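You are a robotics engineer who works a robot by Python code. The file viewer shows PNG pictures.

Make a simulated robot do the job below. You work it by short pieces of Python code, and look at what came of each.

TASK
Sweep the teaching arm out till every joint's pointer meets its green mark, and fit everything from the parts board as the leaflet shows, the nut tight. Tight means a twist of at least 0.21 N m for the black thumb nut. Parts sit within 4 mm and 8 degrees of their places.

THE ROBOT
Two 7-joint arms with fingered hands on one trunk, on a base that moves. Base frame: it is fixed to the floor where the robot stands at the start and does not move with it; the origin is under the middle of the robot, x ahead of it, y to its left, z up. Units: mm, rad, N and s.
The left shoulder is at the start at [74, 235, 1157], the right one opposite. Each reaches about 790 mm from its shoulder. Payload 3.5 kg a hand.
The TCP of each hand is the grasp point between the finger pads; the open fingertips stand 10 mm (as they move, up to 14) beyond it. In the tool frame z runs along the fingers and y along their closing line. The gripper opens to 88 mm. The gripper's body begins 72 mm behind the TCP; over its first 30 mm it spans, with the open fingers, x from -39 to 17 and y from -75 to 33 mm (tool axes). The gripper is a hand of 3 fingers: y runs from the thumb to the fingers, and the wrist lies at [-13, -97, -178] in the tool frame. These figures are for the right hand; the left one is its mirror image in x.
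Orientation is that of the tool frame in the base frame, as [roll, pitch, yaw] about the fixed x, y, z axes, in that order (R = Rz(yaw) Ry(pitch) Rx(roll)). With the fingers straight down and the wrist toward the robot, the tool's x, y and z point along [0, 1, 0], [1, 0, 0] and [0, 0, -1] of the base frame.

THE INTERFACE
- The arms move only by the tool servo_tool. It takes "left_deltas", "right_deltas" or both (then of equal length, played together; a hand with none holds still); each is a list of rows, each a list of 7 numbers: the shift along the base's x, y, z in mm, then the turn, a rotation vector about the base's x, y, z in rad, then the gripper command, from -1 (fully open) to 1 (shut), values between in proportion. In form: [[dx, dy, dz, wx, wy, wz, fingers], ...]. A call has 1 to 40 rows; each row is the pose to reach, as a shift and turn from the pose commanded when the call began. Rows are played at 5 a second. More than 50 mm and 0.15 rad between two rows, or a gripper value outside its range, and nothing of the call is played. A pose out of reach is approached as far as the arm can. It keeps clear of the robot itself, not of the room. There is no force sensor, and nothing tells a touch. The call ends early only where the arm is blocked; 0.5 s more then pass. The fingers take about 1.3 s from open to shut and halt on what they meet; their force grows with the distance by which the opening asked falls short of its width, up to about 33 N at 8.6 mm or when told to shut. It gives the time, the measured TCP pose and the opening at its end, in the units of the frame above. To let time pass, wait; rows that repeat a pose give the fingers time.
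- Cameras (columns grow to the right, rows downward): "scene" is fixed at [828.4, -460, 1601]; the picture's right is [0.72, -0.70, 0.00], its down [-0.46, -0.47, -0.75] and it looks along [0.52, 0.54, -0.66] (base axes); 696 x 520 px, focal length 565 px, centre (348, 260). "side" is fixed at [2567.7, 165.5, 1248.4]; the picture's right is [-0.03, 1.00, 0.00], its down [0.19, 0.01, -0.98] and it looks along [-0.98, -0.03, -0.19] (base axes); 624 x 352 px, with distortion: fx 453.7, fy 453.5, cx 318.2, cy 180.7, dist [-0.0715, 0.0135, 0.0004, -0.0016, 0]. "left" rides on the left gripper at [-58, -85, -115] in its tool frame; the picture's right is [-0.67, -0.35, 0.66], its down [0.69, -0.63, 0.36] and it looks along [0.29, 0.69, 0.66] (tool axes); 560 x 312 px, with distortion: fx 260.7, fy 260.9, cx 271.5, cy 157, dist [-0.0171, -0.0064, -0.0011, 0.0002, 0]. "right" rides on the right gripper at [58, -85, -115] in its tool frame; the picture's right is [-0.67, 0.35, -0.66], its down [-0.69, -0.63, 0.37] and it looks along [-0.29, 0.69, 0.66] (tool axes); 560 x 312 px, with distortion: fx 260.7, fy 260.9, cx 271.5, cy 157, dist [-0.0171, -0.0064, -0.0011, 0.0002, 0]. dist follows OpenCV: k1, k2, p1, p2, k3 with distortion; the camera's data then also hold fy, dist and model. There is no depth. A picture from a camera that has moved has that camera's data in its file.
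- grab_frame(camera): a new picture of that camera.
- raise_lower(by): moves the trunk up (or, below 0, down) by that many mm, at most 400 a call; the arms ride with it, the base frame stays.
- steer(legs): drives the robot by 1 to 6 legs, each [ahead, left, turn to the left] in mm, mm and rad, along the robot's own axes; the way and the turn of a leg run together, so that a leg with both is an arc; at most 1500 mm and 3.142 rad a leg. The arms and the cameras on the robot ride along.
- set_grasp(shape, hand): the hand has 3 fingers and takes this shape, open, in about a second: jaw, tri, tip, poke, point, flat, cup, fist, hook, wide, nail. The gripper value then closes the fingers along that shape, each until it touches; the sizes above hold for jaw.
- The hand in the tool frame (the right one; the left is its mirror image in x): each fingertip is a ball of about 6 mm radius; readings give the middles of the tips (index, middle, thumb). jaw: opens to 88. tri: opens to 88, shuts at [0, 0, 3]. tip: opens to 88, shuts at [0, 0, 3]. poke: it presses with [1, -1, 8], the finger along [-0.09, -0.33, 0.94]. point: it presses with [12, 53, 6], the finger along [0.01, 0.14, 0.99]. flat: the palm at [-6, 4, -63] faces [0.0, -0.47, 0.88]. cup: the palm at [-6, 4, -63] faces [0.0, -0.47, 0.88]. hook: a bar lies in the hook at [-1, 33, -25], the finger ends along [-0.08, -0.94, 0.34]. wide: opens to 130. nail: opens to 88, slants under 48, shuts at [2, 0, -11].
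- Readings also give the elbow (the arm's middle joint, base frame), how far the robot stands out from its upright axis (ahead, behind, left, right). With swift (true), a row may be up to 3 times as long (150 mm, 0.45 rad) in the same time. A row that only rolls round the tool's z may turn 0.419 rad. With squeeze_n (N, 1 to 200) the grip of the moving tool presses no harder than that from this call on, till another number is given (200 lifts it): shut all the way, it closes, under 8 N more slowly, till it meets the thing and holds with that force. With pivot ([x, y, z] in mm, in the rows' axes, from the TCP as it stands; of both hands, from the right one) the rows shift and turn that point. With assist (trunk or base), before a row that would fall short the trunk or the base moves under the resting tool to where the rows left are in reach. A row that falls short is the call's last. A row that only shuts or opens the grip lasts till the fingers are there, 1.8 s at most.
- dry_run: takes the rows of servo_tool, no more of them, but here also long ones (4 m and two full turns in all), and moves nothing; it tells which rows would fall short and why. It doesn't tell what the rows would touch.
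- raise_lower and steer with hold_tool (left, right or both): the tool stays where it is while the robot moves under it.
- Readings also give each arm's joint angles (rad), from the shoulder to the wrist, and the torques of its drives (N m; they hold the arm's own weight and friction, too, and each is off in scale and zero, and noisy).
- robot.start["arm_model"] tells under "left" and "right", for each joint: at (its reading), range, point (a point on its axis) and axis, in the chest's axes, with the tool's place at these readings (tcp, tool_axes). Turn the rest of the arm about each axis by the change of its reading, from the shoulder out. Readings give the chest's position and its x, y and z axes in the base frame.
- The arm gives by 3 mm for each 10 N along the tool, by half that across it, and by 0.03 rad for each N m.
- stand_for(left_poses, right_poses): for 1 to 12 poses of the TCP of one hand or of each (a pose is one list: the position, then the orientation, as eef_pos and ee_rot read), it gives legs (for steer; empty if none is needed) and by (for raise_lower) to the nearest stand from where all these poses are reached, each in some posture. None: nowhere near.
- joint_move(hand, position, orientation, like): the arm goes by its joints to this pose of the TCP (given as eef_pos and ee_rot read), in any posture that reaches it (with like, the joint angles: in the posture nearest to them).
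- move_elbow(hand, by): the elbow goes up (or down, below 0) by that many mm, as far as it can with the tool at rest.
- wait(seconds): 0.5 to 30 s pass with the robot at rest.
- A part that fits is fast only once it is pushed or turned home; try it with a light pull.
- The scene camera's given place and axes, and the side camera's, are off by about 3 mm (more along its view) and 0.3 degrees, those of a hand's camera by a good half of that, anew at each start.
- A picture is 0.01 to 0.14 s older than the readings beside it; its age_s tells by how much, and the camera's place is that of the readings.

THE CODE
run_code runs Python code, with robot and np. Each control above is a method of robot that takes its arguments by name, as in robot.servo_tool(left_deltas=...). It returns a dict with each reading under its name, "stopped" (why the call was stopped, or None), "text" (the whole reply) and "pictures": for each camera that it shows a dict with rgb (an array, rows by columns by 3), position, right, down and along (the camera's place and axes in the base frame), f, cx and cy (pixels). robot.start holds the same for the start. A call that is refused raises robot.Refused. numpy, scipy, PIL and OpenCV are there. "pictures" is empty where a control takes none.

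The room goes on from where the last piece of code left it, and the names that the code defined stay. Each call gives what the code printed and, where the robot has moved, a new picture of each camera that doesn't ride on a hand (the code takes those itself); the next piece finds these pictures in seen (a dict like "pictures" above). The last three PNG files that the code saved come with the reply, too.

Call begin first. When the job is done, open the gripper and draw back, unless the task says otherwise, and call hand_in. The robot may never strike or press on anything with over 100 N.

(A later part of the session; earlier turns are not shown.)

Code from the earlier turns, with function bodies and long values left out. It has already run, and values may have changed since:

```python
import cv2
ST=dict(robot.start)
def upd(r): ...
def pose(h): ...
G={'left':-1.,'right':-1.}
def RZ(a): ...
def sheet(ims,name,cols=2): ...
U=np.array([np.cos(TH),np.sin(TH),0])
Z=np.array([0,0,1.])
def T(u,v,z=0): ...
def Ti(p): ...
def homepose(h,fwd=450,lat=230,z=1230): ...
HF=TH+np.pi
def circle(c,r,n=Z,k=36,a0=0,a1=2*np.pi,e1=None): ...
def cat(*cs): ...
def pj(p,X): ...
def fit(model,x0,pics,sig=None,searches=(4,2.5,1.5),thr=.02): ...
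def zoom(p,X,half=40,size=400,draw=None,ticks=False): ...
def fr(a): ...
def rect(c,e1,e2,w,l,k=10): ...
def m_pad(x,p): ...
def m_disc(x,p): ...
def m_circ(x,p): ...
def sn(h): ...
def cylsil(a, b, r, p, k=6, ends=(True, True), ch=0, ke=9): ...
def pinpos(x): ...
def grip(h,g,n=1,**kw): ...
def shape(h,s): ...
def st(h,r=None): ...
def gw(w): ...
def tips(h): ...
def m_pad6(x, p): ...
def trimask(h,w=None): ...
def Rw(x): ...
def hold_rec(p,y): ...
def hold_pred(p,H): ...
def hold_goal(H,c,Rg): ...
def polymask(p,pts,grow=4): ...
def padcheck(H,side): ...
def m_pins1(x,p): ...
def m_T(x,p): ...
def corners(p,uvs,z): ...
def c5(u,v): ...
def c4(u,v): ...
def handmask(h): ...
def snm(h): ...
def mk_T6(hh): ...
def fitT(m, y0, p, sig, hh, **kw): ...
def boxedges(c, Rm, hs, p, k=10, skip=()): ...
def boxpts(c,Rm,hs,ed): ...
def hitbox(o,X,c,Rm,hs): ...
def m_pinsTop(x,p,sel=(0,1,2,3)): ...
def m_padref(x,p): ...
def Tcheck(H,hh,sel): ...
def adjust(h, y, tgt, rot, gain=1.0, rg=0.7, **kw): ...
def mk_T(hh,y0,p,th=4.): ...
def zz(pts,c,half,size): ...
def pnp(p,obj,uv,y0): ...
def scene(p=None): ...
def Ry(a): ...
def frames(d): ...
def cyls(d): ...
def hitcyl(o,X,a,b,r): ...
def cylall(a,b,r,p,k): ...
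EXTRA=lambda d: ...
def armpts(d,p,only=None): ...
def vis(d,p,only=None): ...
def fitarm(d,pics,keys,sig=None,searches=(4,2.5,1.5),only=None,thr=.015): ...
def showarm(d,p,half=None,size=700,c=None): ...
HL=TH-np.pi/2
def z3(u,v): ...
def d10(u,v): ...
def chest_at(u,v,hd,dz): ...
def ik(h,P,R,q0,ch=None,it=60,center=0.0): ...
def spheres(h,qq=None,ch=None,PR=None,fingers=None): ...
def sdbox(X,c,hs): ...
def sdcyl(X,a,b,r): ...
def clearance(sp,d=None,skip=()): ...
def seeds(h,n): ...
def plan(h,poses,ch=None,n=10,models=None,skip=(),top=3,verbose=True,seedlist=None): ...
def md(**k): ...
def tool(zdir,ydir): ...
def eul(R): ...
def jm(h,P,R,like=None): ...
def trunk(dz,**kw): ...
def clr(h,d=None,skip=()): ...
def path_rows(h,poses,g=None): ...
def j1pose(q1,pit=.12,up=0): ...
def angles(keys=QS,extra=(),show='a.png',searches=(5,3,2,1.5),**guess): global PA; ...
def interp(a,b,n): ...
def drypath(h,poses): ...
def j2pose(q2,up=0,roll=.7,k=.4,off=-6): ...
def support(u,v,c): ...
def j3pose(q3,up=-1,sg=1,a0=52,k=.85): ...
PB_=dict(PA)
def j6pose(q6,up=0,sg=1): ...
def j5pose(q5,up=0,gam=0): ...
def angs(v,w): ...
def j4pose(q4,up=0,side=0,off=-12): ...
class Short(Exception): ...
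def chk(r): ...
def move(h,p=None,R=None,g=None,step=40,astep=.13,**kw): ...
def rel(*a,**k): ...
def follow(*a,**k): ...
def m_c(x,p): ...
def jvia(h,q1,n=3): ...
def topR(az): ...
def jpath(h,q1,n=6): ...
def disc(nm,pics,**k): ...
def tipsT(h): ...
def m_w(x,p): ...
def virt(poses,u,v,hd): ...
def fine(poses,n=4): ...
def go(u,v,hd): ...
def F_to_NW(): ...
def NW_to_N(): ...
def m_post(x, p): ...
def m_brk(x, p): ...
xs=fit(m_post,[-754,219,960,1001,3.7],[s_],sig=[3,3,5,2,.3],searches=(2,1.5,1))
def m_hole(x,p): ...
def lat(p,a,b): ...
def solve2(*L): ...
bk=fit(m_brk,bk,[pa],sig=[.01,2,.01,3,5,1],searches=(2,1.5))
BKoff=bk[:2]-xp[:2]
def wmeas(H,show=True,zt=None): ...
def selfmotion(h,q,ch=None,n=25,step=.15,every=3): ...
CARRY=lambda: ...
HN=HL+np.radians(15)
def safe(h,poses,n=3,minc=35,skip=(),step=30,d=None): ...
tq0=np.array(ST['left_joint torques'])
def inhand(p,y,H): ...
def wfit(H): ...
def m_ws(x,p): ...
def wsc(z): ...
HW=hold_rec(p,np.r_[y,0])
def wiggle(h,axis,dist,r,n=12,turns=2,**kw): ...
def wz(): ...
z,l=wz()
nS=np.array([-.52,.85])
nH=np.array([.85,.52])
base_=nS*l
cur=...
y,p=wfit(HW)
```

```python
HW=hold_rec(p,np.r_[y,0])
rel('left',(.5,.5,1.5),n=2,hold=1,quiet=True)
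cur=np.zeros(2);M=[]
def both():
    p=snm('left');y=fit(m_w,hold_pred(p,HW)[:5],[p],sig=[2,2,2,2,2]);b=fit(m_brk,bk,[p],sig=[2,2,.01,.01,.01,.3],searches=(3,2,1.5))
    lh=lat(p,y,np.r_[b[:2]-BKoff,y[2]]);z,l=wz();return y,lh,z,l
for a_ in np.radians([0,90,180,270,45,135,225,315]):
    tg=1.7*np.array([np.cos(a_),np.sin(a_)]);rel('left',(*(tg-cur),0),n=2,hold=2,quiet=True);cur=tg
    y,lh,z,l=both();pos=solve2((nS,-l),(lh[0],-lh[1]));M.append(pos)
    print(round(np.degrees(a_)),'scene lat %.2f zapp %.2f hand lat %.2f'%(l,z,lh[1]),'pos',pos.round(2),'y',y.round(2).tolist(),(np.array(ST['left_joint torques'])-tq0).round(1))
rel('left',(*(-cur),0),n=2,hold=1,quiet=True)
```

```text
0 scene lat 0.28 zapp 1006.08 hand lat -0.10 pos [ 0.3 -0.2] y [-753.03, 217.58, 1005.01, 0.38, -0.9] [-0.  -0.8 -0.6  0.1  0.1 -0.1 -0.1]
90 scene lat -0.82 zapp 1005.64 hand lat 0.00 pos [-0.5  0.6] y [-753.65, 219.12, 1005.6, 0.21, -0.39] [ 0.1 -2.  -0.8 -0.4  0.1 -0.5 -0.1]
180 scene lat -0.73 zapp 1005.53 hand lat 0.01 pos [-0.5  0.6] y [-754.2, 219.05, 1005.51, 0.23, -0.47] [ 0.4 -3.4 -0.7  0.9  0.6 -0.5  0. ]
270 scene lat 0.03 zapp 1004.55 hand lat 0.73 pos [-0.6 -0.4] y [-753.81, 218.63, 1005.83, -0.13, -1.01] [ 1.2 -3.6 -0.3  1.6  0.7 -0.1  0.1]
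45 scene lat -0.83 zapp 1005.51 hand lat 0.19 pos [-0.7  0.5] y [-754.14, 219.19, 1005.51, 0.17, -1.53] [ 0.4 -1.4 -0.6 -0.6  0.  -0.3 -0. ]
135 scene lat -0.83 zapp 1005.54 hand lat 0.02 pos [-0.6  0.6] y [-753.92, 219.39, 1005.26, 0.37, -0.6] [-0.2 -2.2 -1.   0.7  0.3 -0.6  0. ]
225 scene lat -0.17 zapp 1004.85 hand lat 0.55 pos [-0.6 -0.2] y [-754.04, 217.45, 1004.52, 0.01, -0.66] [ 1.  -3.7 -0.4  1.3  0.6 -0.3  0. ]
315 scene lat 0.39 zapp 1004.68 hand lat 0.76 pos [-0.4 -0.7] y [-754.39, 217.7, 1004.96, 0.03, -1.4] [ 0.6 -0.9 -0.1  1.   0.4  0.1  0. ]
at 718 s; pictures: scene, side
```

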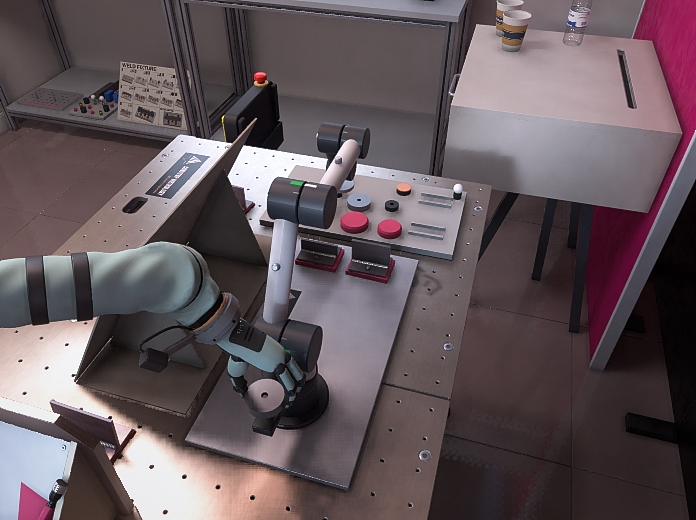

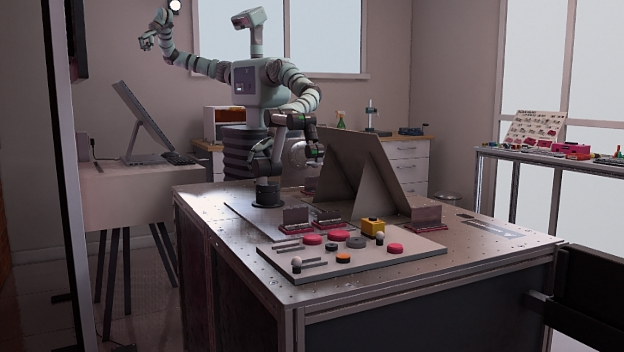

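```python
def wpos():
    y,lh,z,l=both();pos=solve2((nS,-l),(lh[0],-lh[1]));print('  z %.2f/%.2f'%(z,y[2]),'pos',pos.round(2),'tilt',y[3:].round(2),(np.array(ST['left_joint torques'])-tq0).round(1));return pos,z,y
pos,z,y=wpos()
adjust('left',np.r_[y,0],[y[0]+1.3,y[1],y[2]+2],[0,0,0],rg=.6,n=2,quiet=True)
for k in range(4):
    rel('left',(0,0,-2),n=2,hold=1,quiet=True);pos,z,y=wpos();e=np.array([.1,0])-pos
    if np.linalg.norm(e)<.25: break
    rel('left',(*(e*.9),2),n=2,quiet=True)
rel('left',(0,0,-7),step=1,hold=1);pos,z,y=wpos()
```

```text
z 1004.63/1005.63 pos [-2.1 -1.3] tilt [ 0.1 -0.8] [-0.2 -1.3 -0.7  0.8  0.3 -0.2 -0. ]
  z 1005.51/1005.27 pos [-0.3  0.2] tilt [ 0.1 -1.2] [ 0.9 -1.7 -0.4 -0.4  0.1 -0.1 -0.1]
  z 1005.22/1005.83 pos [ 0.1 -0.8] tilt [ 0.7 -1.3] [ 0.6 -1.5 -0.1  0.2  0.1 -0.  -0.1]
  z 1005.46/1005.38 pos [-0.1 -0. ] tilt [ 0.6 -1.1] [ 0.5 -1.4 -0.4 -0.1  0.1 -0.1 -0.1]
left T [-746.6  219.3  989.7] rpy [3.131, 0.043, 0.663] w 36.3 stop None
  z 998.72/997.36 pos [0.  0.3] tilt [ 0.5 -0.9] [ 0.5 -0.  -0.7  0.3  0.1 -0.1 -0. ]
at 725 s; pictures: scene, side
```

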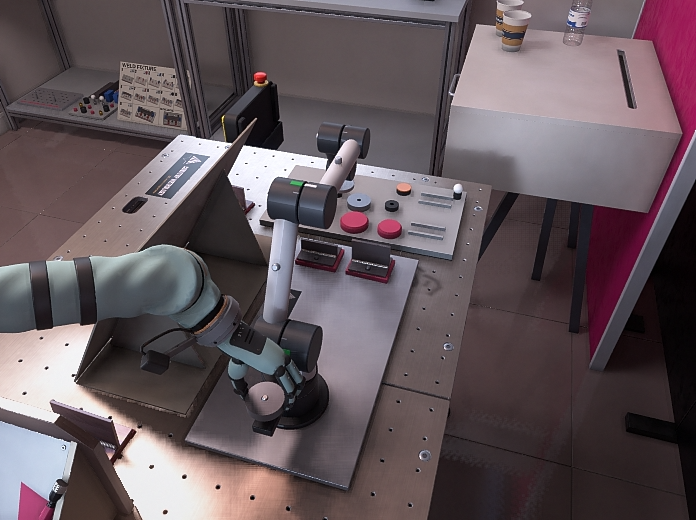

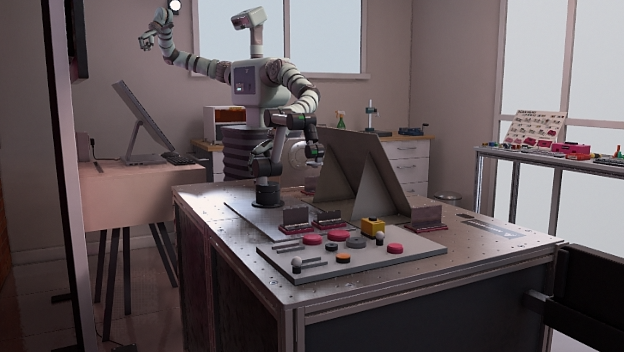

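```python
rel('left',(0,0,-11),step=2);y,p=wfit(HW)
rel('left',(0,0,-8),step=2);y,p=wfit(HW)
sheet([zoom(p,T(*y[:3]),100,800,m_w(y,p)[0]),zoom(scene(),T(*y[:2],y[2]+25),60,800)],'a.png',2)
```

```text
left T [-746.6  219.4  978.6] rpy [3.13, 0.044, 0.662] w 36.0 stop None
w [-754.35, 220.1, 988.9, 0.81, -2.44] n=39 med=0.24 (14, 'sh', 'body')
   in-hand shift [-2.18, 0.87, 2.1, 0.48, -2.6]
   dtq [-0.1 -1.6 -0.8 -0.3 -0.  -0.3 -0.1]
left T [-746.4  220.6  972. ] rpy [3.13, 0.046, 0.664] w 36.0 stop None
w [-753.36, 219.94, 980.94, 0.24, -1.62] n=40 med=0.24 (11, 'sh', 'body')
   in-hand shift [-1.74, 0.23, 1.16, -0.12, -1.81]
   dtq [ 0.4 -2.2 -1.9 -0.  -0.  -0.4 -0. ]
at 727 s; pictures: scene, side, a.png
```

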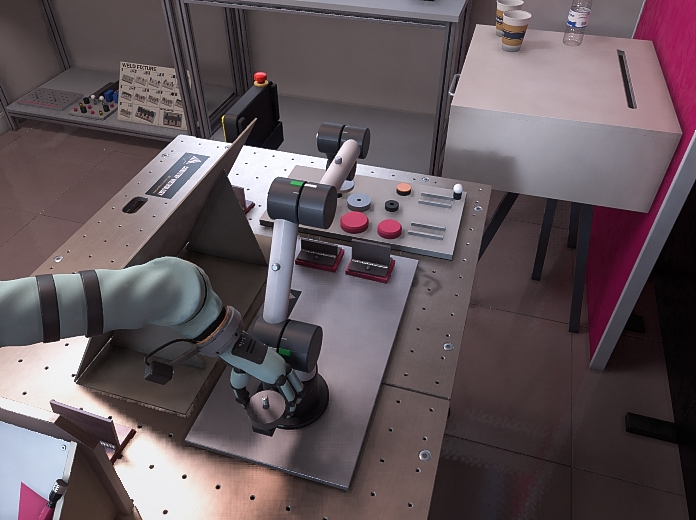

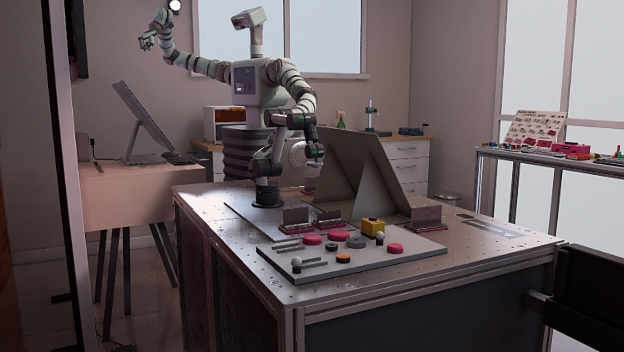

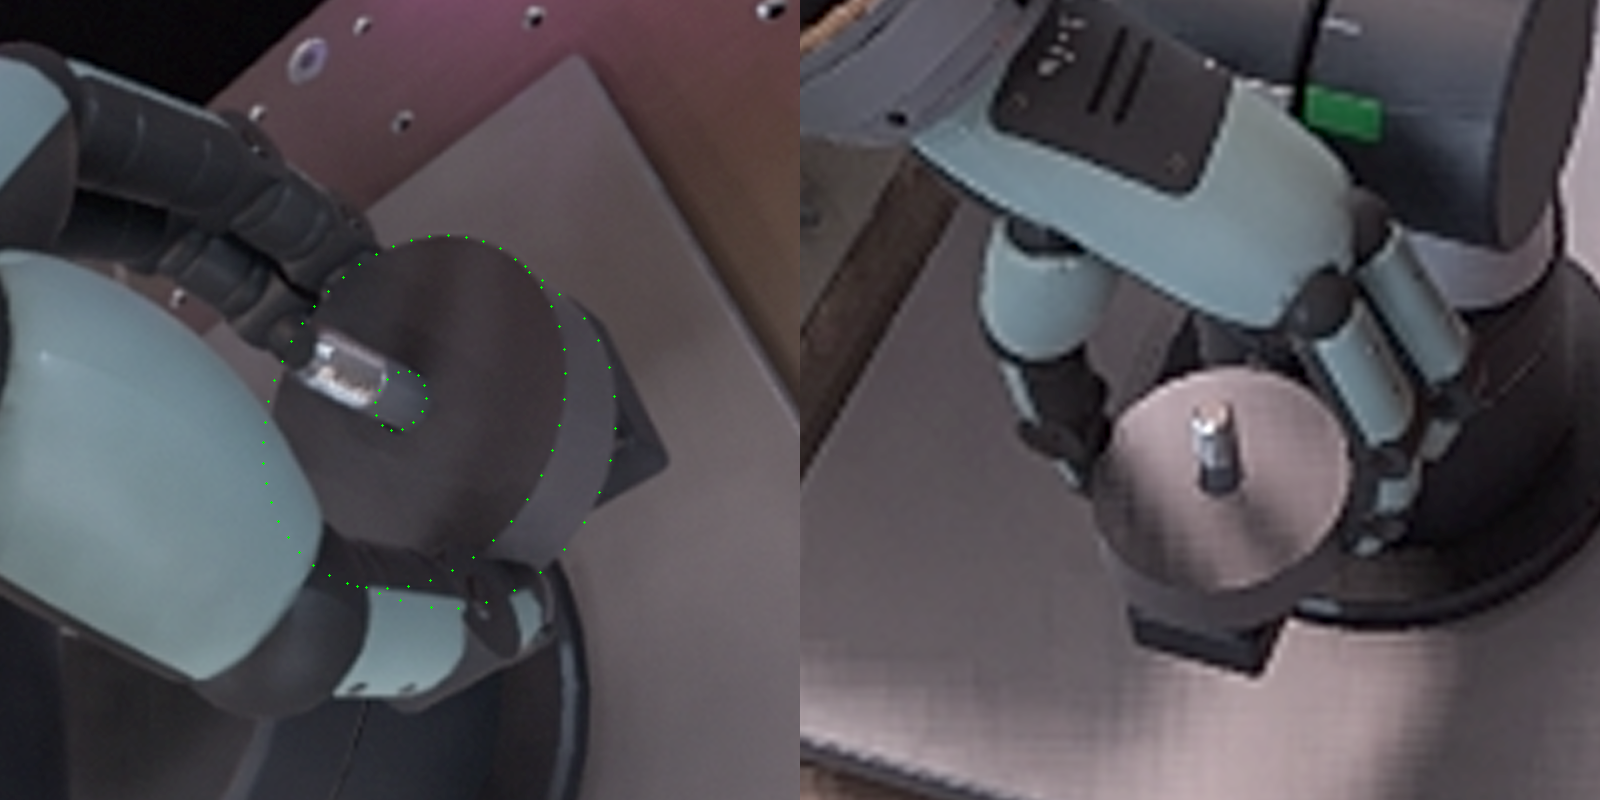

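```python
def wzz(z0):
    s=scene();ys=fit(lambda x,p:circle(T(*x[:3]),25,k=60),[-752.2,218.5,z0],[s],sig=[3,3,.05],searches=(4,3,2,1.5));l=lat(s,ys,xs)
    o=s['position'];d_=T(*ys[:3])-o;t=np.linalg.norm((T(xs[0],xs[1],0)-o)[:2])/np.linalg.norm(d_[:2]);print('  scene z %.2f lat %.2f'%((o+d_*t)[2],l[1]),fit.info,(np.array(ST['left_joint torques'])-tq0).round(1))
wzz(980)
rel('left',(0,-.5,-5),step=1.3);wzz(976)
rel('left',(0,0,-2.5),step=1.3,hold=1);wzz(975)
rel('left',(0,0,1.5),step=1.5)
grip('left',gw(60),2)
rel('left',(0,0,20),step=7);wzz(975);print(clr('left',PB_))
rel('left',(-10,0,50),step=15);wzz(975)
p=snm('left');sheet([zoom(p,T(-752,219,980),80,800),zoom(scene(),T(-752,219,980),45,800)],'a.png',2)
```

```text
scene z 980.12 lat -0.56 n=60 med=0.12 [ 0.4 -2.2 -1.9 -0.  -0.  -0.4 -0. ]
left T [-747.   218.8  966.3] rpy [3.13, 0.046, 0.664] w 36.0 stop None
  scene z 974.79 lat -0.21 n=60 med=0.15 [ 0.9 -2.3 -1.2  0.2  0.1 -0.2 -0.1]
left T [-748.7  217.7  966.1] rpy [3.13, 0.046, 0.664] w 35.9 stop None
  scene z 973.98 lat -0.07 n=59 med=0.14 [-0.9 -6.  -3.8 -0.2 -0.2 -0.7 -0.1]
left T [-748.6  217.6  966.3] rpy [3.132, 0.046, 0.664] w 35.9 stop None
left T [-747.6  218.9  985.4] rpy [3.13, 0.046, 0.664] w 62.8 stop None
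  scene z 974.06 lat -0.04 n=59 med=0.09 [ 0.2 -2.9 -1.3 -0.5  0.  -0.3 -0.1]
(16, 'sh', 'knuckle')
left T [-757.1  218.9 1035.1] rpy [3.13, 0.046, 0.664] w 62.8 stop None
  scene z 973.96 lat -0.16 n=60 med=0.09 [-0.4 -2.5 -0.1 -1.  -0.  -0.3 -0.1]
at 733 s; pictures: scene, side, a.png
```

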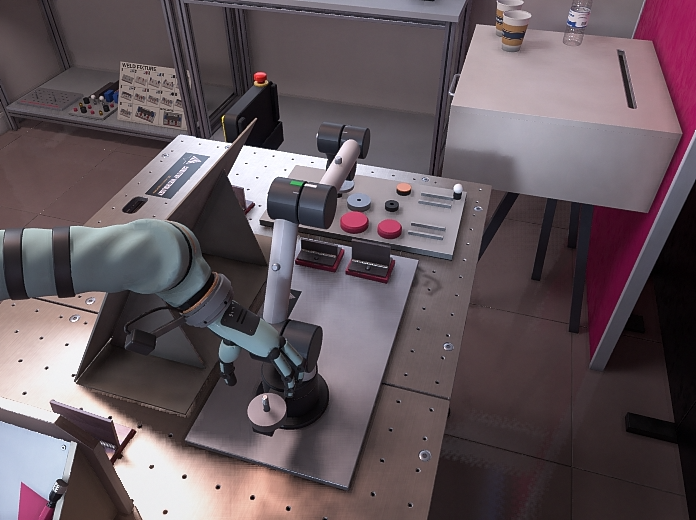

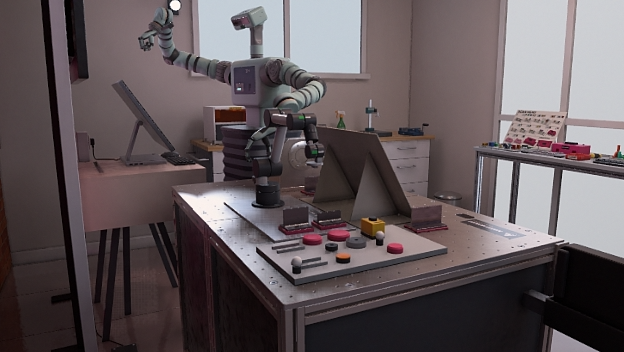

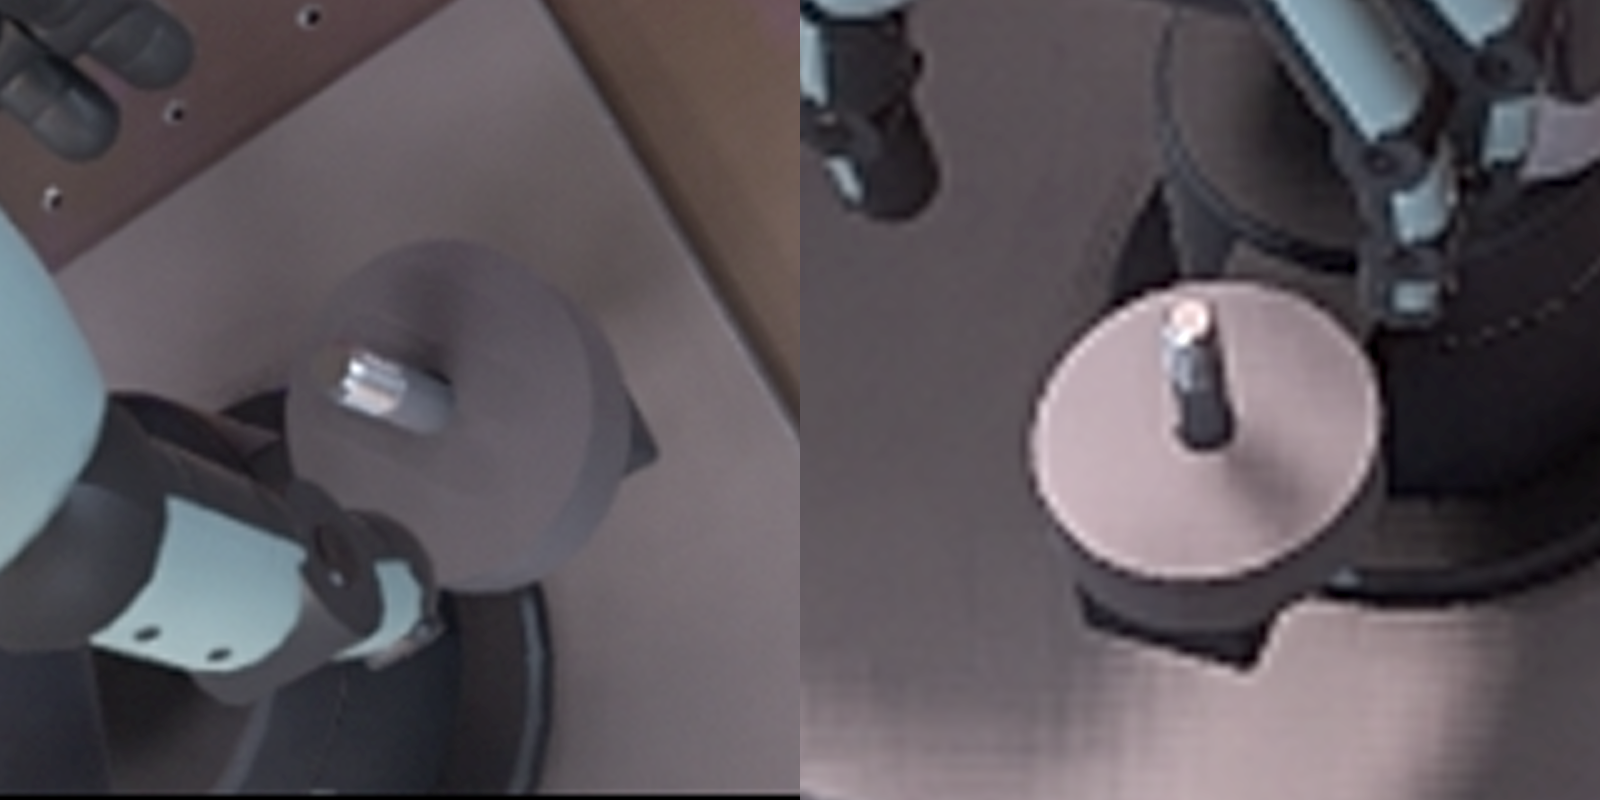

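```python
safe('left',[(T(-790,219,1110),topR(105)),(T(-860,150,1200),topR(120))],n=2)
def carry(h='left',az=20):
    hd=ST['robot x, y, heading'][2];return homepose(h,fwd=420,lat=300,z=1090)[0],RZ(hd-HL)@topR(90+az)
safe('left',[carry()],n=2)
def N_to_F(u=300):
    go(-1560,490,ST['robot x, y, heading'][2]);go(-1560,490,HL);go(-1560,1330,HL);go(-1520,1330,HF);go(-400,1330,HF);go(720,1330,HF);go(720,410,HF);go(u,407,HF)
N_to_F()
print(ST['left_joint angles'],Ti(ST['left_elbow']))
```

```text
[-773.0, 218.0, 1072.0] (89, 'leaflet', 'wrist') elb [-940.0, 548.0, 1315.0] mg 0.81
   [-792.0, 218.0, 1112.0] (122, 'leaflet', 'wrist') elb [-944.0, 562.0, 1361.0] mg 0.87
   [-823.0, 186.0, 1153.0] (162, 'ped', 'knuckle') elb [-942.0, 554.0, 1387.0] mg 0.86
   [-861.0, 149.0, 1200.0] (216, 'ped', 'knuckle') elb [-937.0, 527.0, 1385.0] mg 0.80
[0.447, 1.66, -0.435, 1.709, 1.646, -1.154, 0.909]
   [-970.0, 144.0, 1247.0] (227, 'ped', 'arm') elb [-938.0, 512.0, 1398.0] mg 0.47
   [-1075.0, 139.0, 1290.0] (233, 'ped', 'arm') elb [-942.0, 441.0, 1401.0] mg 0.28
[1.082, 1.482, -0.656, 2.231, 1.897, -1.997, 1.97]
base [208.5, -236.2, -0.808] T [-1561.4   483.6     0. ] None t 743.0
base [211.9, -229.0, -1.076] T [-1555.    488.4     0. ] None t 744.9
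base [-198.5, 515.9, -1.07] T [-1561.7  1338.8     0. ] None t 750.0
base [-161.0, 528.5, -2.647] T [-1522.7  1332.      0. ] None t 754.6
base [816.5, 1059.0, -2.646] T [-410.5 1333.8    0. ] None t 760.1
base [1819.6, 1595.3, -2.655] T [ 726.9 1328.4    0. ] None t 765.8
base [2251.3, 782.3, -2.639] T [720. 408.   0.] None t 770.8
base [1878.0, 585.5, -2.654] T [298.  412.4   0. ] None t 773.7
[1.087, 1.487, -0.658, 2.234, 1.906, -2.004, 1.972] [ 146.9  -99.2 1406. ]
at 774 s; pictures: scene, side
```

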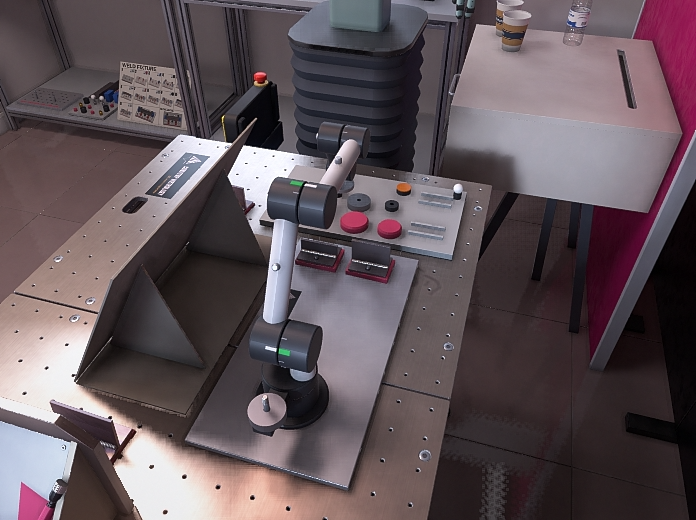

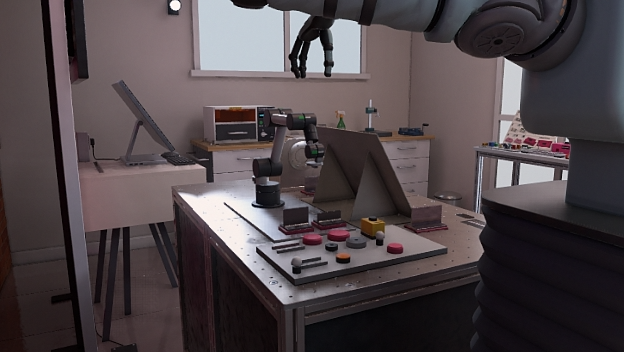

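```python
R=topR(-35);c=T(-183.8,260.2,907)
print(drypath('left',[(c+Z*200+U*30,R),(c+Z*70,R),(c,R)]))
move('left',c+Z*200+U*30,R);move('left',c+Z*70,R);grip('left',gw(60),1)
move('left',c+Z*32,R,step=15)
p=snm('left');x1=disc('w1',[p]);print(tipsT('left').tolist())
rel('left',np.r_[x1[:2],907.5]-Ti(pose('left')[0]),step=8)
print(tipsT('left').tolist())
grip('left',1,1,squeeze_n=16);st('left')
p0=snm('left');y0=fit(m_w,[x1[0],x1[1],909.8,0,0],[p0],sig=[3,3,.5,.3,.3]);print(y0.round(2),fit.info)
rel('left',(0,0,25),step=8)
p1=snm('left');y1=fit(m_w,y0+[0,0,25,0,0],[p1],sig=[3,3,3,3,3]);print(y1.round(2),fit.info)
HW=hold_rec(p1,np.r_[y1,0])
sheet([zoom(p0,T(*y0[:3]),100,800,m_w(y0,p0)[0]),zoom(p1,T(*y1[:3]),100,800,m_w(y1,p1)[0])],'a.png',2)
```

```text
every row is in reach
t=775.7 stopped=None | left [1551.3, 233.5, 1104.9] [-3.133, 0.0, -1.687] w=62.8
t=777.3 stopped=None | left [1526.9, 221.3, 980.0] [3.139, 0.003, -1.69] w=62.8
t=778.7 stopped=None | left [1524.8, 223.4, 938.0] [3.137, -0.003, -1.68] w=62.8
w1 [-183.6, 261.1, 909.5, 25.1, 4.3] n=31 med=0.09
[[-209.7, 288.5, 933.5], [-218.3, 276.2, 935.2], [-154.4, 240.2, 934.7]]
left T [-182.3  260.9  906. ] rpy [3.137, -0.003, -1.68] w 62.8 stop None
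[[-207.1, 287.5, 901.5], [-215.7, 275.3, 903.2], [-151.9, 239.2, 902.7]]
left T [-182.3  261.   905.8] rpy [3.137, -0.003, -1.68] w 42.1 stop None
[-183.2  259.5  909.5   -0.1    0.3] n=37 med=0.14
left T [-183.4  261.4  931.1] rpy [3.137, -0.003, -1.68] w 38.0 stop None
[-184.8  259.6  933.8   -0.3   -0.6] n=36 med=0.11
at 783 s; pictures: scene, side, a.png
```

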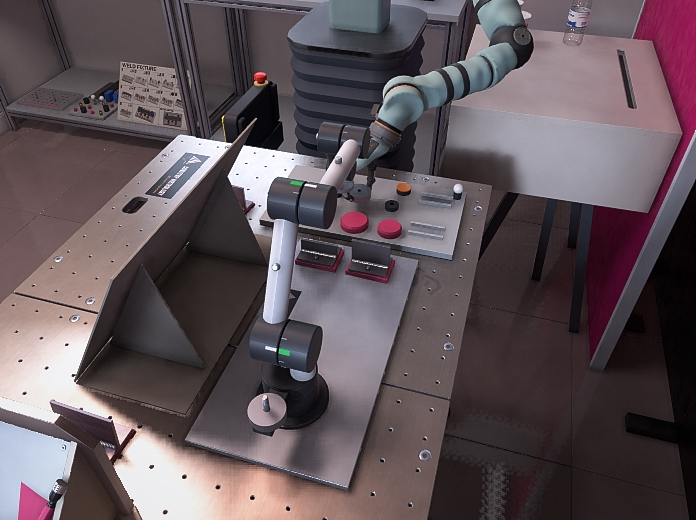

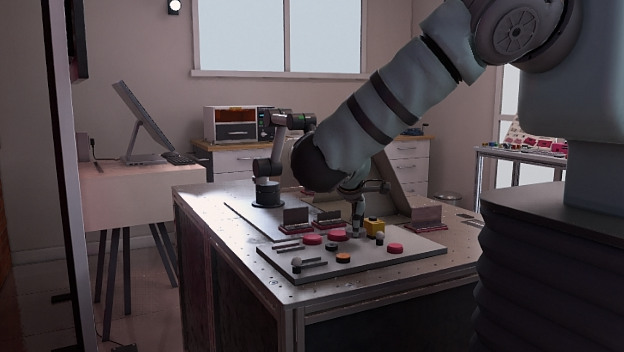

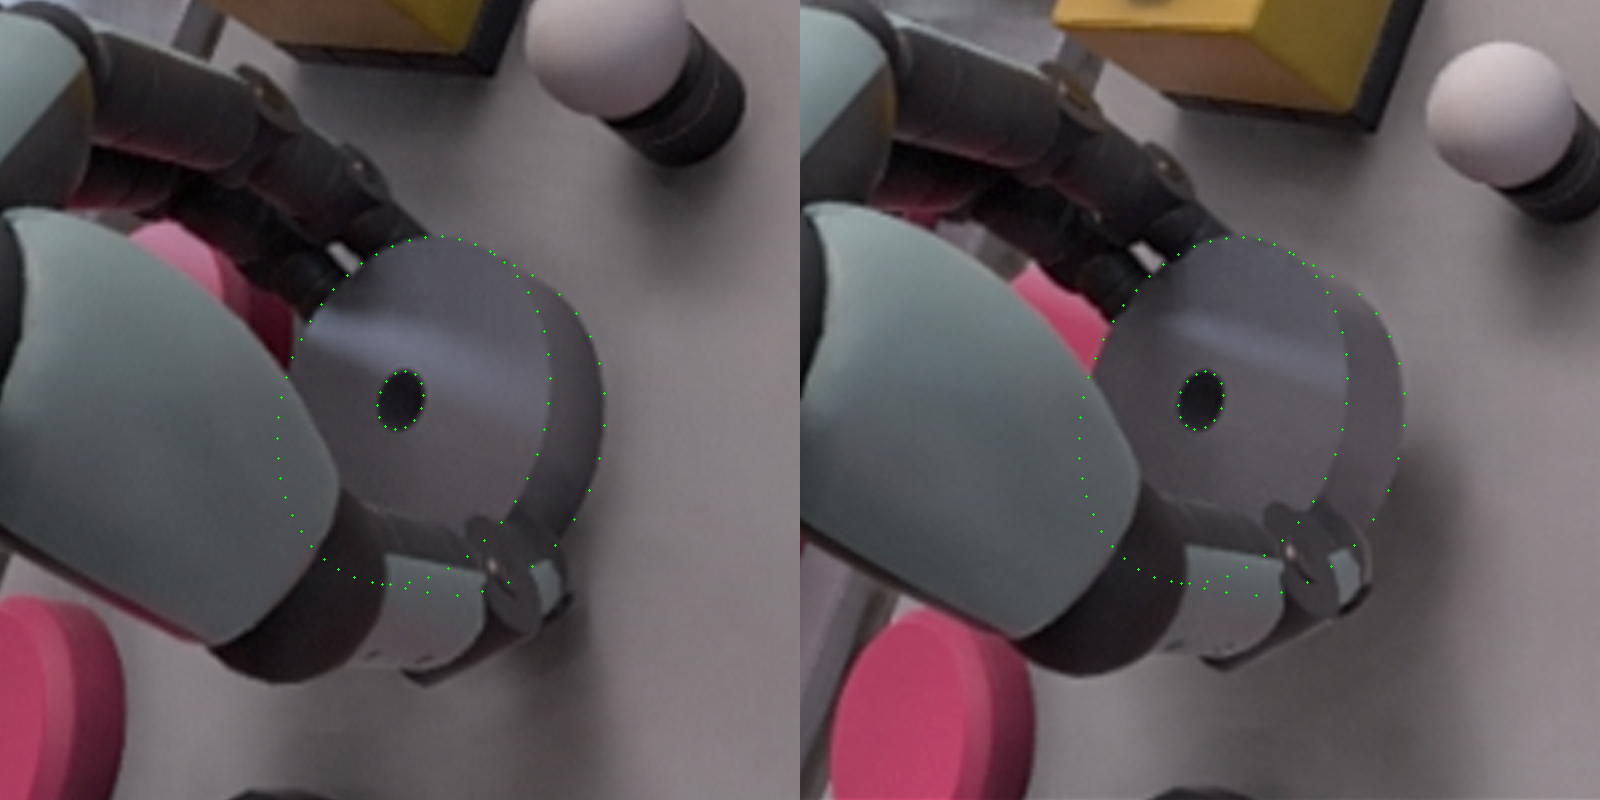

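```python
MKP=[p0,p1]
rel('left',(20,0,130),step=25)
move('left',*carry());print(ST['left_joint angles'],Ti(ST['left_elbow']))
def F_to_N():
    F_to_NW();go(-1560,1100,HL);go(-1560,490,HL);go(-1560,490,HN);go(-1478,460,HN)
F_to_N()
print(ST['left_joint angles'],Ti(ST['left_elbow']))
path=[(T(-850,150,1190),topR(120)),(T(-780,219,1100),topR(100)),(T(-752,219,980),topR(100))]
print(drypath('left',path))
```

```text
left T [-162.6  260.2 1062.4] rpy [3.135, -0.002, -1.679] w 37.8 stop None
t=787.2 stopped=None | left [1647.0, 124.0, 1290.8] [-3.139, 0.002, -0.736] w=37.8
[1.08, 1.41, -0.642, 2.182, 1.892, -2.058, 1.977] [ 133.   -91.9 1392. ]
base [2254.2, 788.4, -2.637] T [725.4 411.9   0. ] None t 790.3
base [1814.8, 1597.1, -2.637] T [ 723.6 1332.3    0. ] None t 795.8
base [826.1, 1053.1, -2.636] T [-404.9 1324.     0. ] None t 802.5
base [-143.2, 537.8, -2.64] T [-1502.6  1331.8     0. ] None t 809.1
base [-157.7, 523.7, -1.064] T [-1522.1  1326.3     0. ] None t 813.6
base [-83.9, 307.0, -1.08] T [-1560.2  1100.5     0. ] None t 816.3
base [206.8, -219.6, -1.071] T [-1555.   499.     0.] None t 820.8
base [205.0, -232.4, -0.808] T [-1562.7   488.6     0. ] None t 822.7
base [294.2, -221.4, -0.816] T [-1479.    455.9     0. ] None t 824.7
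[1.082, 1.41, -0.644, 2.185, 1.894, -2.058, 1.983] [-949.6  419.3 1393.9]
every row is in reach
at 825 s; pictures: scene, side
```

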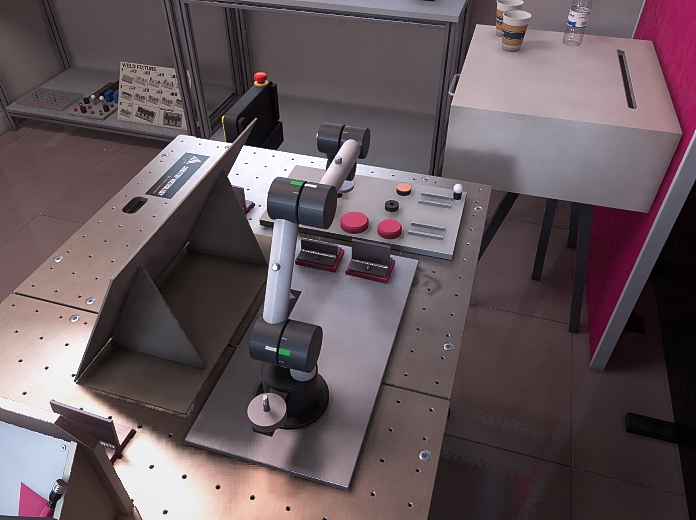

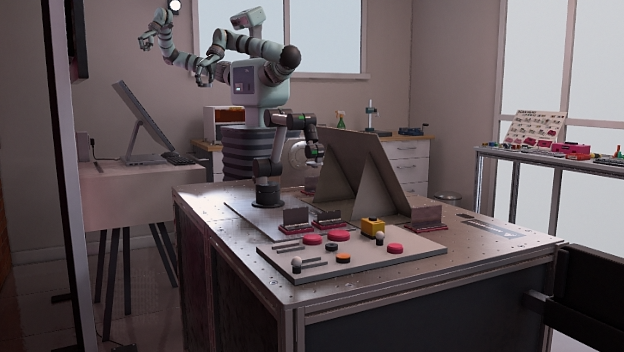

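```python
safe('left',path[:2]);safe('left',[(T(-752,219,1055),topR(100))],n=1)
if Ti(ST['left_elbow'])[2]<1280: r=upd(robot.move_elbow(hand='left',by=float(1300-Ti(ST['left_elbow'])[2])));print(ST['left_joint angles'])
def hullmask(p,X,dil=3):
    uv=pj(p,X).astype('f4');m=np.zeros(p['rgb'].shape[:2],'u1');cv2.fillConvexPoly(m,cv2.convexHull(uv).astype(int),1)
    return cv2.dilate(m,np.ones((2*dil+1,2*dil+1),'u1'))>0
def cylpts(c,r,h,n=Z): return np.r_[circle(c,r,n)[0],circle(c-n*h,r,n)[0]]
ZW=974.
def m_ref(x,p): return cat(circle(T(*x[:3]),25,k=72),cylsil(T(x[0],x[1],x[2]-14),T(*x[:3]),25,p,k=3,ends=(True,False),ke=24))
def meas2(H,model=m_w,r=25,hgt=14,show=False,zs=None,msc=None):
    p=snm('left');y=fit(model,hold_pred(p,H)[:5],[p],sig=[2,2,2,2,2]);i1=fit.info
    q=dict(p);q['mask']=p['mask']|hullmask(p,cylpts(T(*y[:3]),r,hgt))
    b=fit(m_ref,[-753,218.5,ZW],[q],sig=[2,2,.05],searches=(3,2,1.5));i2=fit.info
    s=scene();ys=fit(msc or (lambda x,p:circle(T(*x[:3]),25,k=60)),[*y[:3]],[s],sig=[3,3,.05],searches=(3,2,1.5))
    tilt=np.array([-y[4],y[3]])/50*hgt*.5;yb=y.copy();yb[:2]+=tilt;hb=ys.copy();hb[:2]+=tilt
    L=[lat(p,yb,np.r_[b[:2],y[2]]),lat(s,hb,xs)];d=solve2(*L)
    o=s['position'];d_=T(*ys[:3])-o;t=np.linalg.norm((T(xs[0]-d[0],xs[1]-d[1],0)-o)[:2])/np.linalg.norm(d_[:2]);zz_=(o+d_*t)[2]
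    print('y',y.round(2).tolist(),i1,'| ref',b[:2].round(2).tolist(),i2,'| sc',fit.info,'z %.2f'%zz_,'| lat %.2f %.2f'%(L[0][1],L[1][1]),'-> d',d.round(2).tolist(),(np.array(ST['left_joint torques'])-tq0).round(1)[:3].tolist())
    if show: sheet([zoom(p,T(*y[:2],y[2]-12),75,800,np.r_[model(y,p)[0],m_ref(b,p)[0]]),zoom(s,T(*y[:2],y[2]-15),40,800)],'a.png',2)
    return y,d,p,zz_
y,d,p,z=meas2(HW);HW=hold_rec(p,np.r_[y,0])
adjust('left',np.r_[y,0],[y[0]+d[0],y[1]+d[1],1035],[0,0,0],rg=.6,step=10)
y,d,p,z=meas2(HW)
adjust('left',np.r_[y,0],[y[0]+d[0],y[1]+d[1],1021],[0,0,0],rg=.5,step=7)
tq0=np.array(ST['left_joint torques'])
y,d,p,z=meas2(HW,show=True);print(clr('left',PB_))
```

```text
[-1003.0, 127.0, 1257.0] (224, 'ped', 'arm') elb [-937.0, 480.0, 1384.0] mg 0.43
   [-930.0, 144.0, 1225.0] (222, 'ped', 'arm') elb [-940.0, 520.0, 1388.0] mg 0.58
   [-849.0, 148.0, 1187.0] (209, 'ped', 'knuckle') elb [-939.0, 523.0, 1364.0] mg 0.84
   [-828.0, 174.0, 1161.0] (177, 'ped', 'knuckle') elb [-942.0, 542.0, 1362.0] mg 0.92
   [-802.0, 196.0, 1130.0] (151, 'ped', 'knuckle') elb [-942.0, 551.0, 1339.0] mg 1.01
   [-781.0, 219.0, 1099.0] (110, 'leaflet', 'wrist') elb [-943.0, 556.0, 1312.0] mg 0.88
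[0.007, 1.445, -0.073, 1.33, 1.981, -1.012, -0.143]
   [-751.0, 217.0, 1054.0] (65, 'sh', 'knuckle') elb [-949.0, 526.0, 1275.0] mg 0.91
[0.15, 1.302, -0.133, 1.1, 1.955, -1.052, -0.318]
[0.18, 1.381, -0.302, 1.098, 2.073, -0.946, -0.374]
y [-746.9, 218.23, 1056.33, 0.38, 0.63] n=32 med=0.18 | ref [-753.16, 217.93] n=58 med=0.14 | sc n=56 med=0.33 z 1057.22 | lat -4.46 2.23 -> d [-5.67, -0.81] [-0.5, -0.8, 1.0]
left T [-757.8  217.8 1033.9] rpy [3.141, -0.013, 0.67] w 36.8 stop None
y [-754.24, 218.71, 1035.81, 0.53, -0.12] n=32 med=0.13 | ref [-753.83, 218.49] n=52 med=0.15 | sc n=55 med=0.26 z 1035.66 | lat 0.04 -0.65 -> d [0.53, -0.43] [-0.4, -0.2, 0.8]
left T [-756.3  216.6 1018.2] rpy [3.134, -0.011, 0.674] w 36.8 stop None
y [-753.27, 217.03, 1019.88, 0.43, -0.16] n=33 med=0.15 | ref [-754.36, 218.24] n=47 med=0.20 | sc n=54 med=0.28 z 1020.84 | lat 0.09 0.64 -> d [-0.41, 0.5] [0.0, 0.0, 0.0]
(45, 'sh', 'knuckle')
at 837 s; pictures: scene, side, a.png
```

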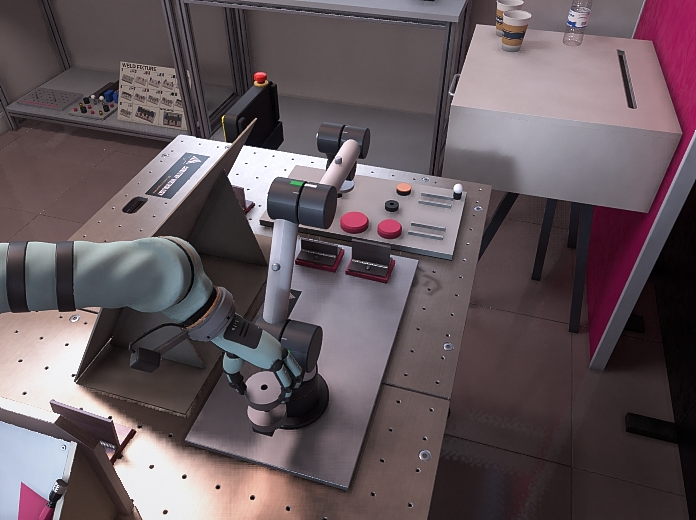

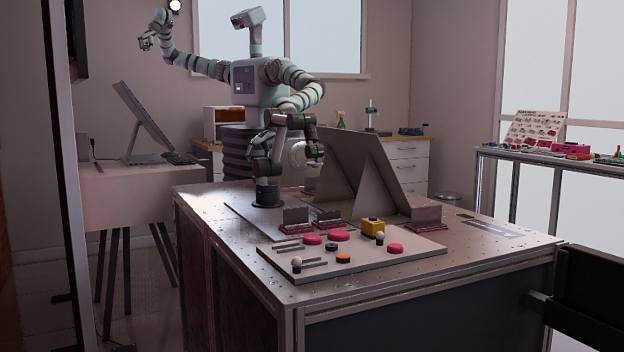

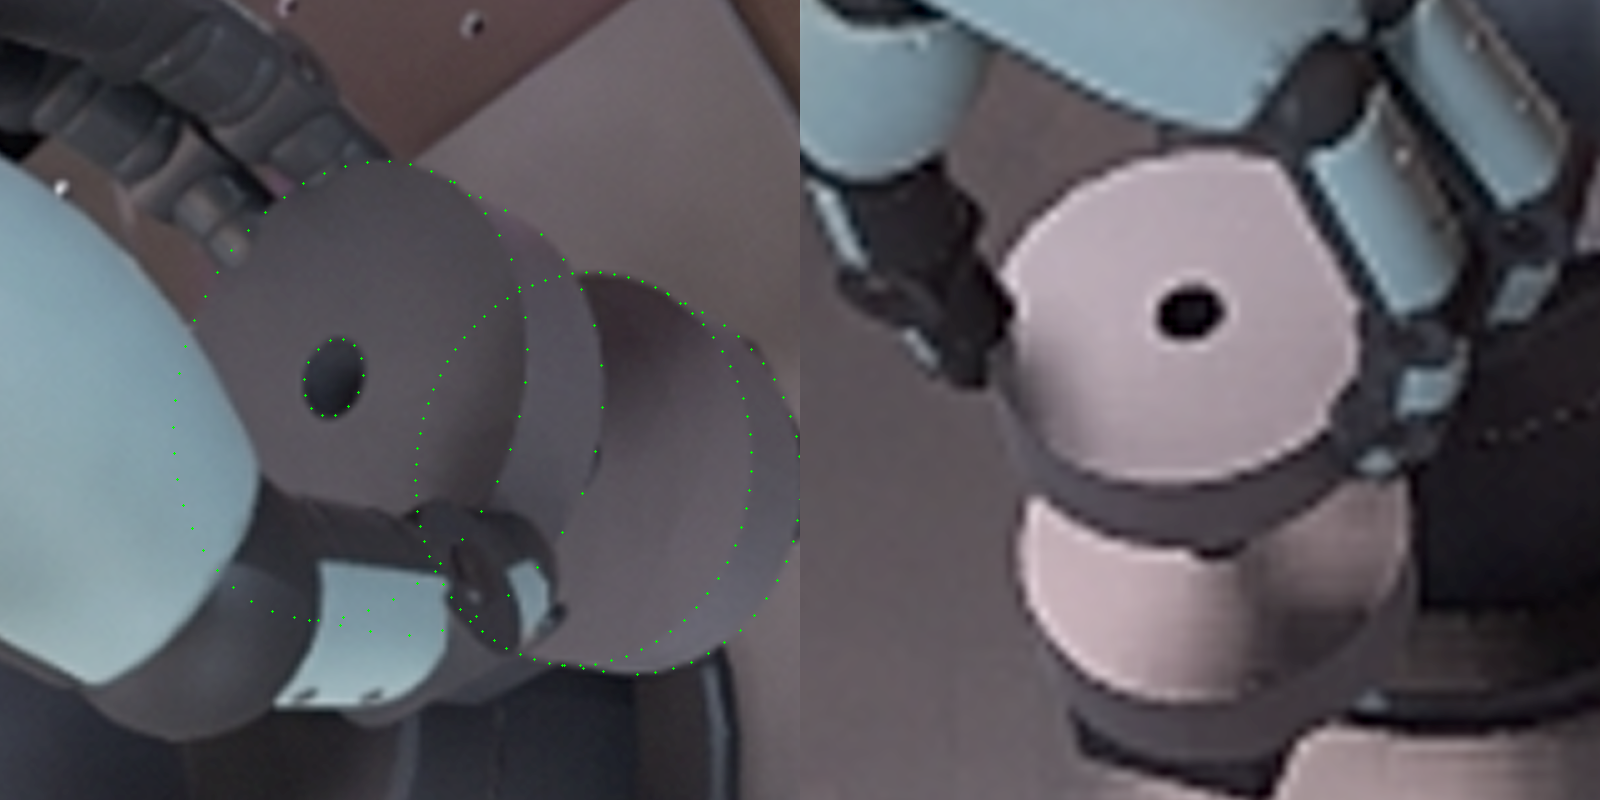

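```python
msH=lambda x,p:circle(T(*x[:3]),4.1,k=20)
def servo_down(H,zend,dz=3,gain=.7,**kw):
    y,d,p,z=meas2(H,msc=msH,**kw)
    while z>zend+.8:
        st_=min(dz,z-zend);rel('left',(*np.clip(d*gain,-.8,.8),-st_),n=3,hold=1,quiet=True)
        y,d,p,z1=meas2(H,msc=msH if z-st_>1006 else None,**kw)
        dt=np.array(ST['left_joint torques'])-tq0
        if z-z1<st_*.4 or dt[1]<-4: print('resistance');return y,d,p,z1
        z=z1
    return y,d,p,z
HW=hold_rec(p,np.r_[y,0])
y,d,p,z=servo_down(HW,996)
y,d,p,z=meas2(HW,show=True)
```

```text
y [-753.27, 217.04, 1019.87, 0.56, -0.21] n=33 med=0.17 | ref [-754.37, 218.23] n=45 med=0.21 | sc n=20 med=0.15 z 1020.57 | lat 0.06 0.94 -> d [-0.67, 0.7] [0.0, 0.0, 0.0]
y [-752.68, 217.86, 1019.12, 0.28, 0.06] n=33 med=0.14 | ref [-752.75, 218.13] n=40 med=0.22 | sc n=20 med=0.14 z 1018.50 | lat 0.13 0.27 -> d [-0.09, 0.26] [-1.0, -0.3, 0.5]
y [-753.57, 217.32, 1014.85, 0.58, -0.17] n=32 med=0.14 | ref [-754.16, 217.6] n=39 med=0.17 | sc n=20 med=0.09 z 1015.64 | lat -0.26 0.02 -> d [-0.25, -0.13] [-1.0, 1.1, 0.3]
y [-753.15, 217.67, 1011.62, 0.08, 0.1] n=32 med=0.14 | ref [-753.63, 217.92] n=40 med=0.17 | sc n=20 med=0.18 z 1012.36 | lat -0.14 -0.07 -> d [-0.07, -0.13] [0.1, -0.2, 0.2]
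y [-753.98, 217.9, 1009.82, 0.29, -0.12] n=33 med=0.15 | ref [-753.83, 217.59] n=43 med=0.15 | sc n=20 med=0.18 z 1009.19 | lat -0.17 -0.29 -> d [0.06, -0.3] [-0.8, 1.1, 0.5]
y [-753.93, 218.56, 1006.04, 0.43, -0.32] n=32 med=0.15 | ref [-753.82, 218.79] n=49 med=0.14 | sc n=19 med=0.10 z 1005.80 | lat 0.17 -0.03 -> d [0.18, 0.07] [0.1, -0.1, 0.1]
y [-753.33, 217.32, 1004.09, 0.55, 0.04] n=33 med=0.14 | ref [-753.8, 217.78] n=46 med=0.16 | sc n=52 med=0.26 z 1003.69 | lat -0.03 0.30 -> d [-0.25, 0.2] [-0.3, -0.1, 0.2]
y [-754.64, 218.13, 1002.25, 0.45, -1.22] n=33 med=0.22 | ref [-754.24, 218.38] n=42 med=0.14 | sc n=55 med=0.41 z 1002.12 | lat 0.30 -0.60 -> d [0.73, -0.26] [-0.9, -2.0, -1.4]
y [-754.13, 219.77, 1000.62, -0.49, -0.66] n=32 med=0.26 | ref [-752.83, 218.33] n=36 med=0.18 | sc n=56 med=0.58 z 997.29 | lat -0.20 -1.69 -> d [1.13, -1.29] [0.1, 0.1, 0.0]
y [-752.18, 218.04, 996.19, 1.79, 0.38] n=28 med=0.16 | ref [-752.63, 217.75] n=36 med=0.12 | sc n=55 med=0.31 z 995.36 | lat -0.66 -0.21 -> d [-0.43, -0.51] [0.3, -0.0, 0.3]
y [-752.32, 218.13, 996.43, 1.26, 0.57] n=28 med=0.15 | ref [-752.61, 217.74] n=37 med=0.15 | sc n=55 med=0.31 z 995.50 | lat -0.56 -0.15 -> d [-0.38, -0.41] [0.3, -0.0, 0.3]
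at 845 s; pictures: scene, side, a.png
```

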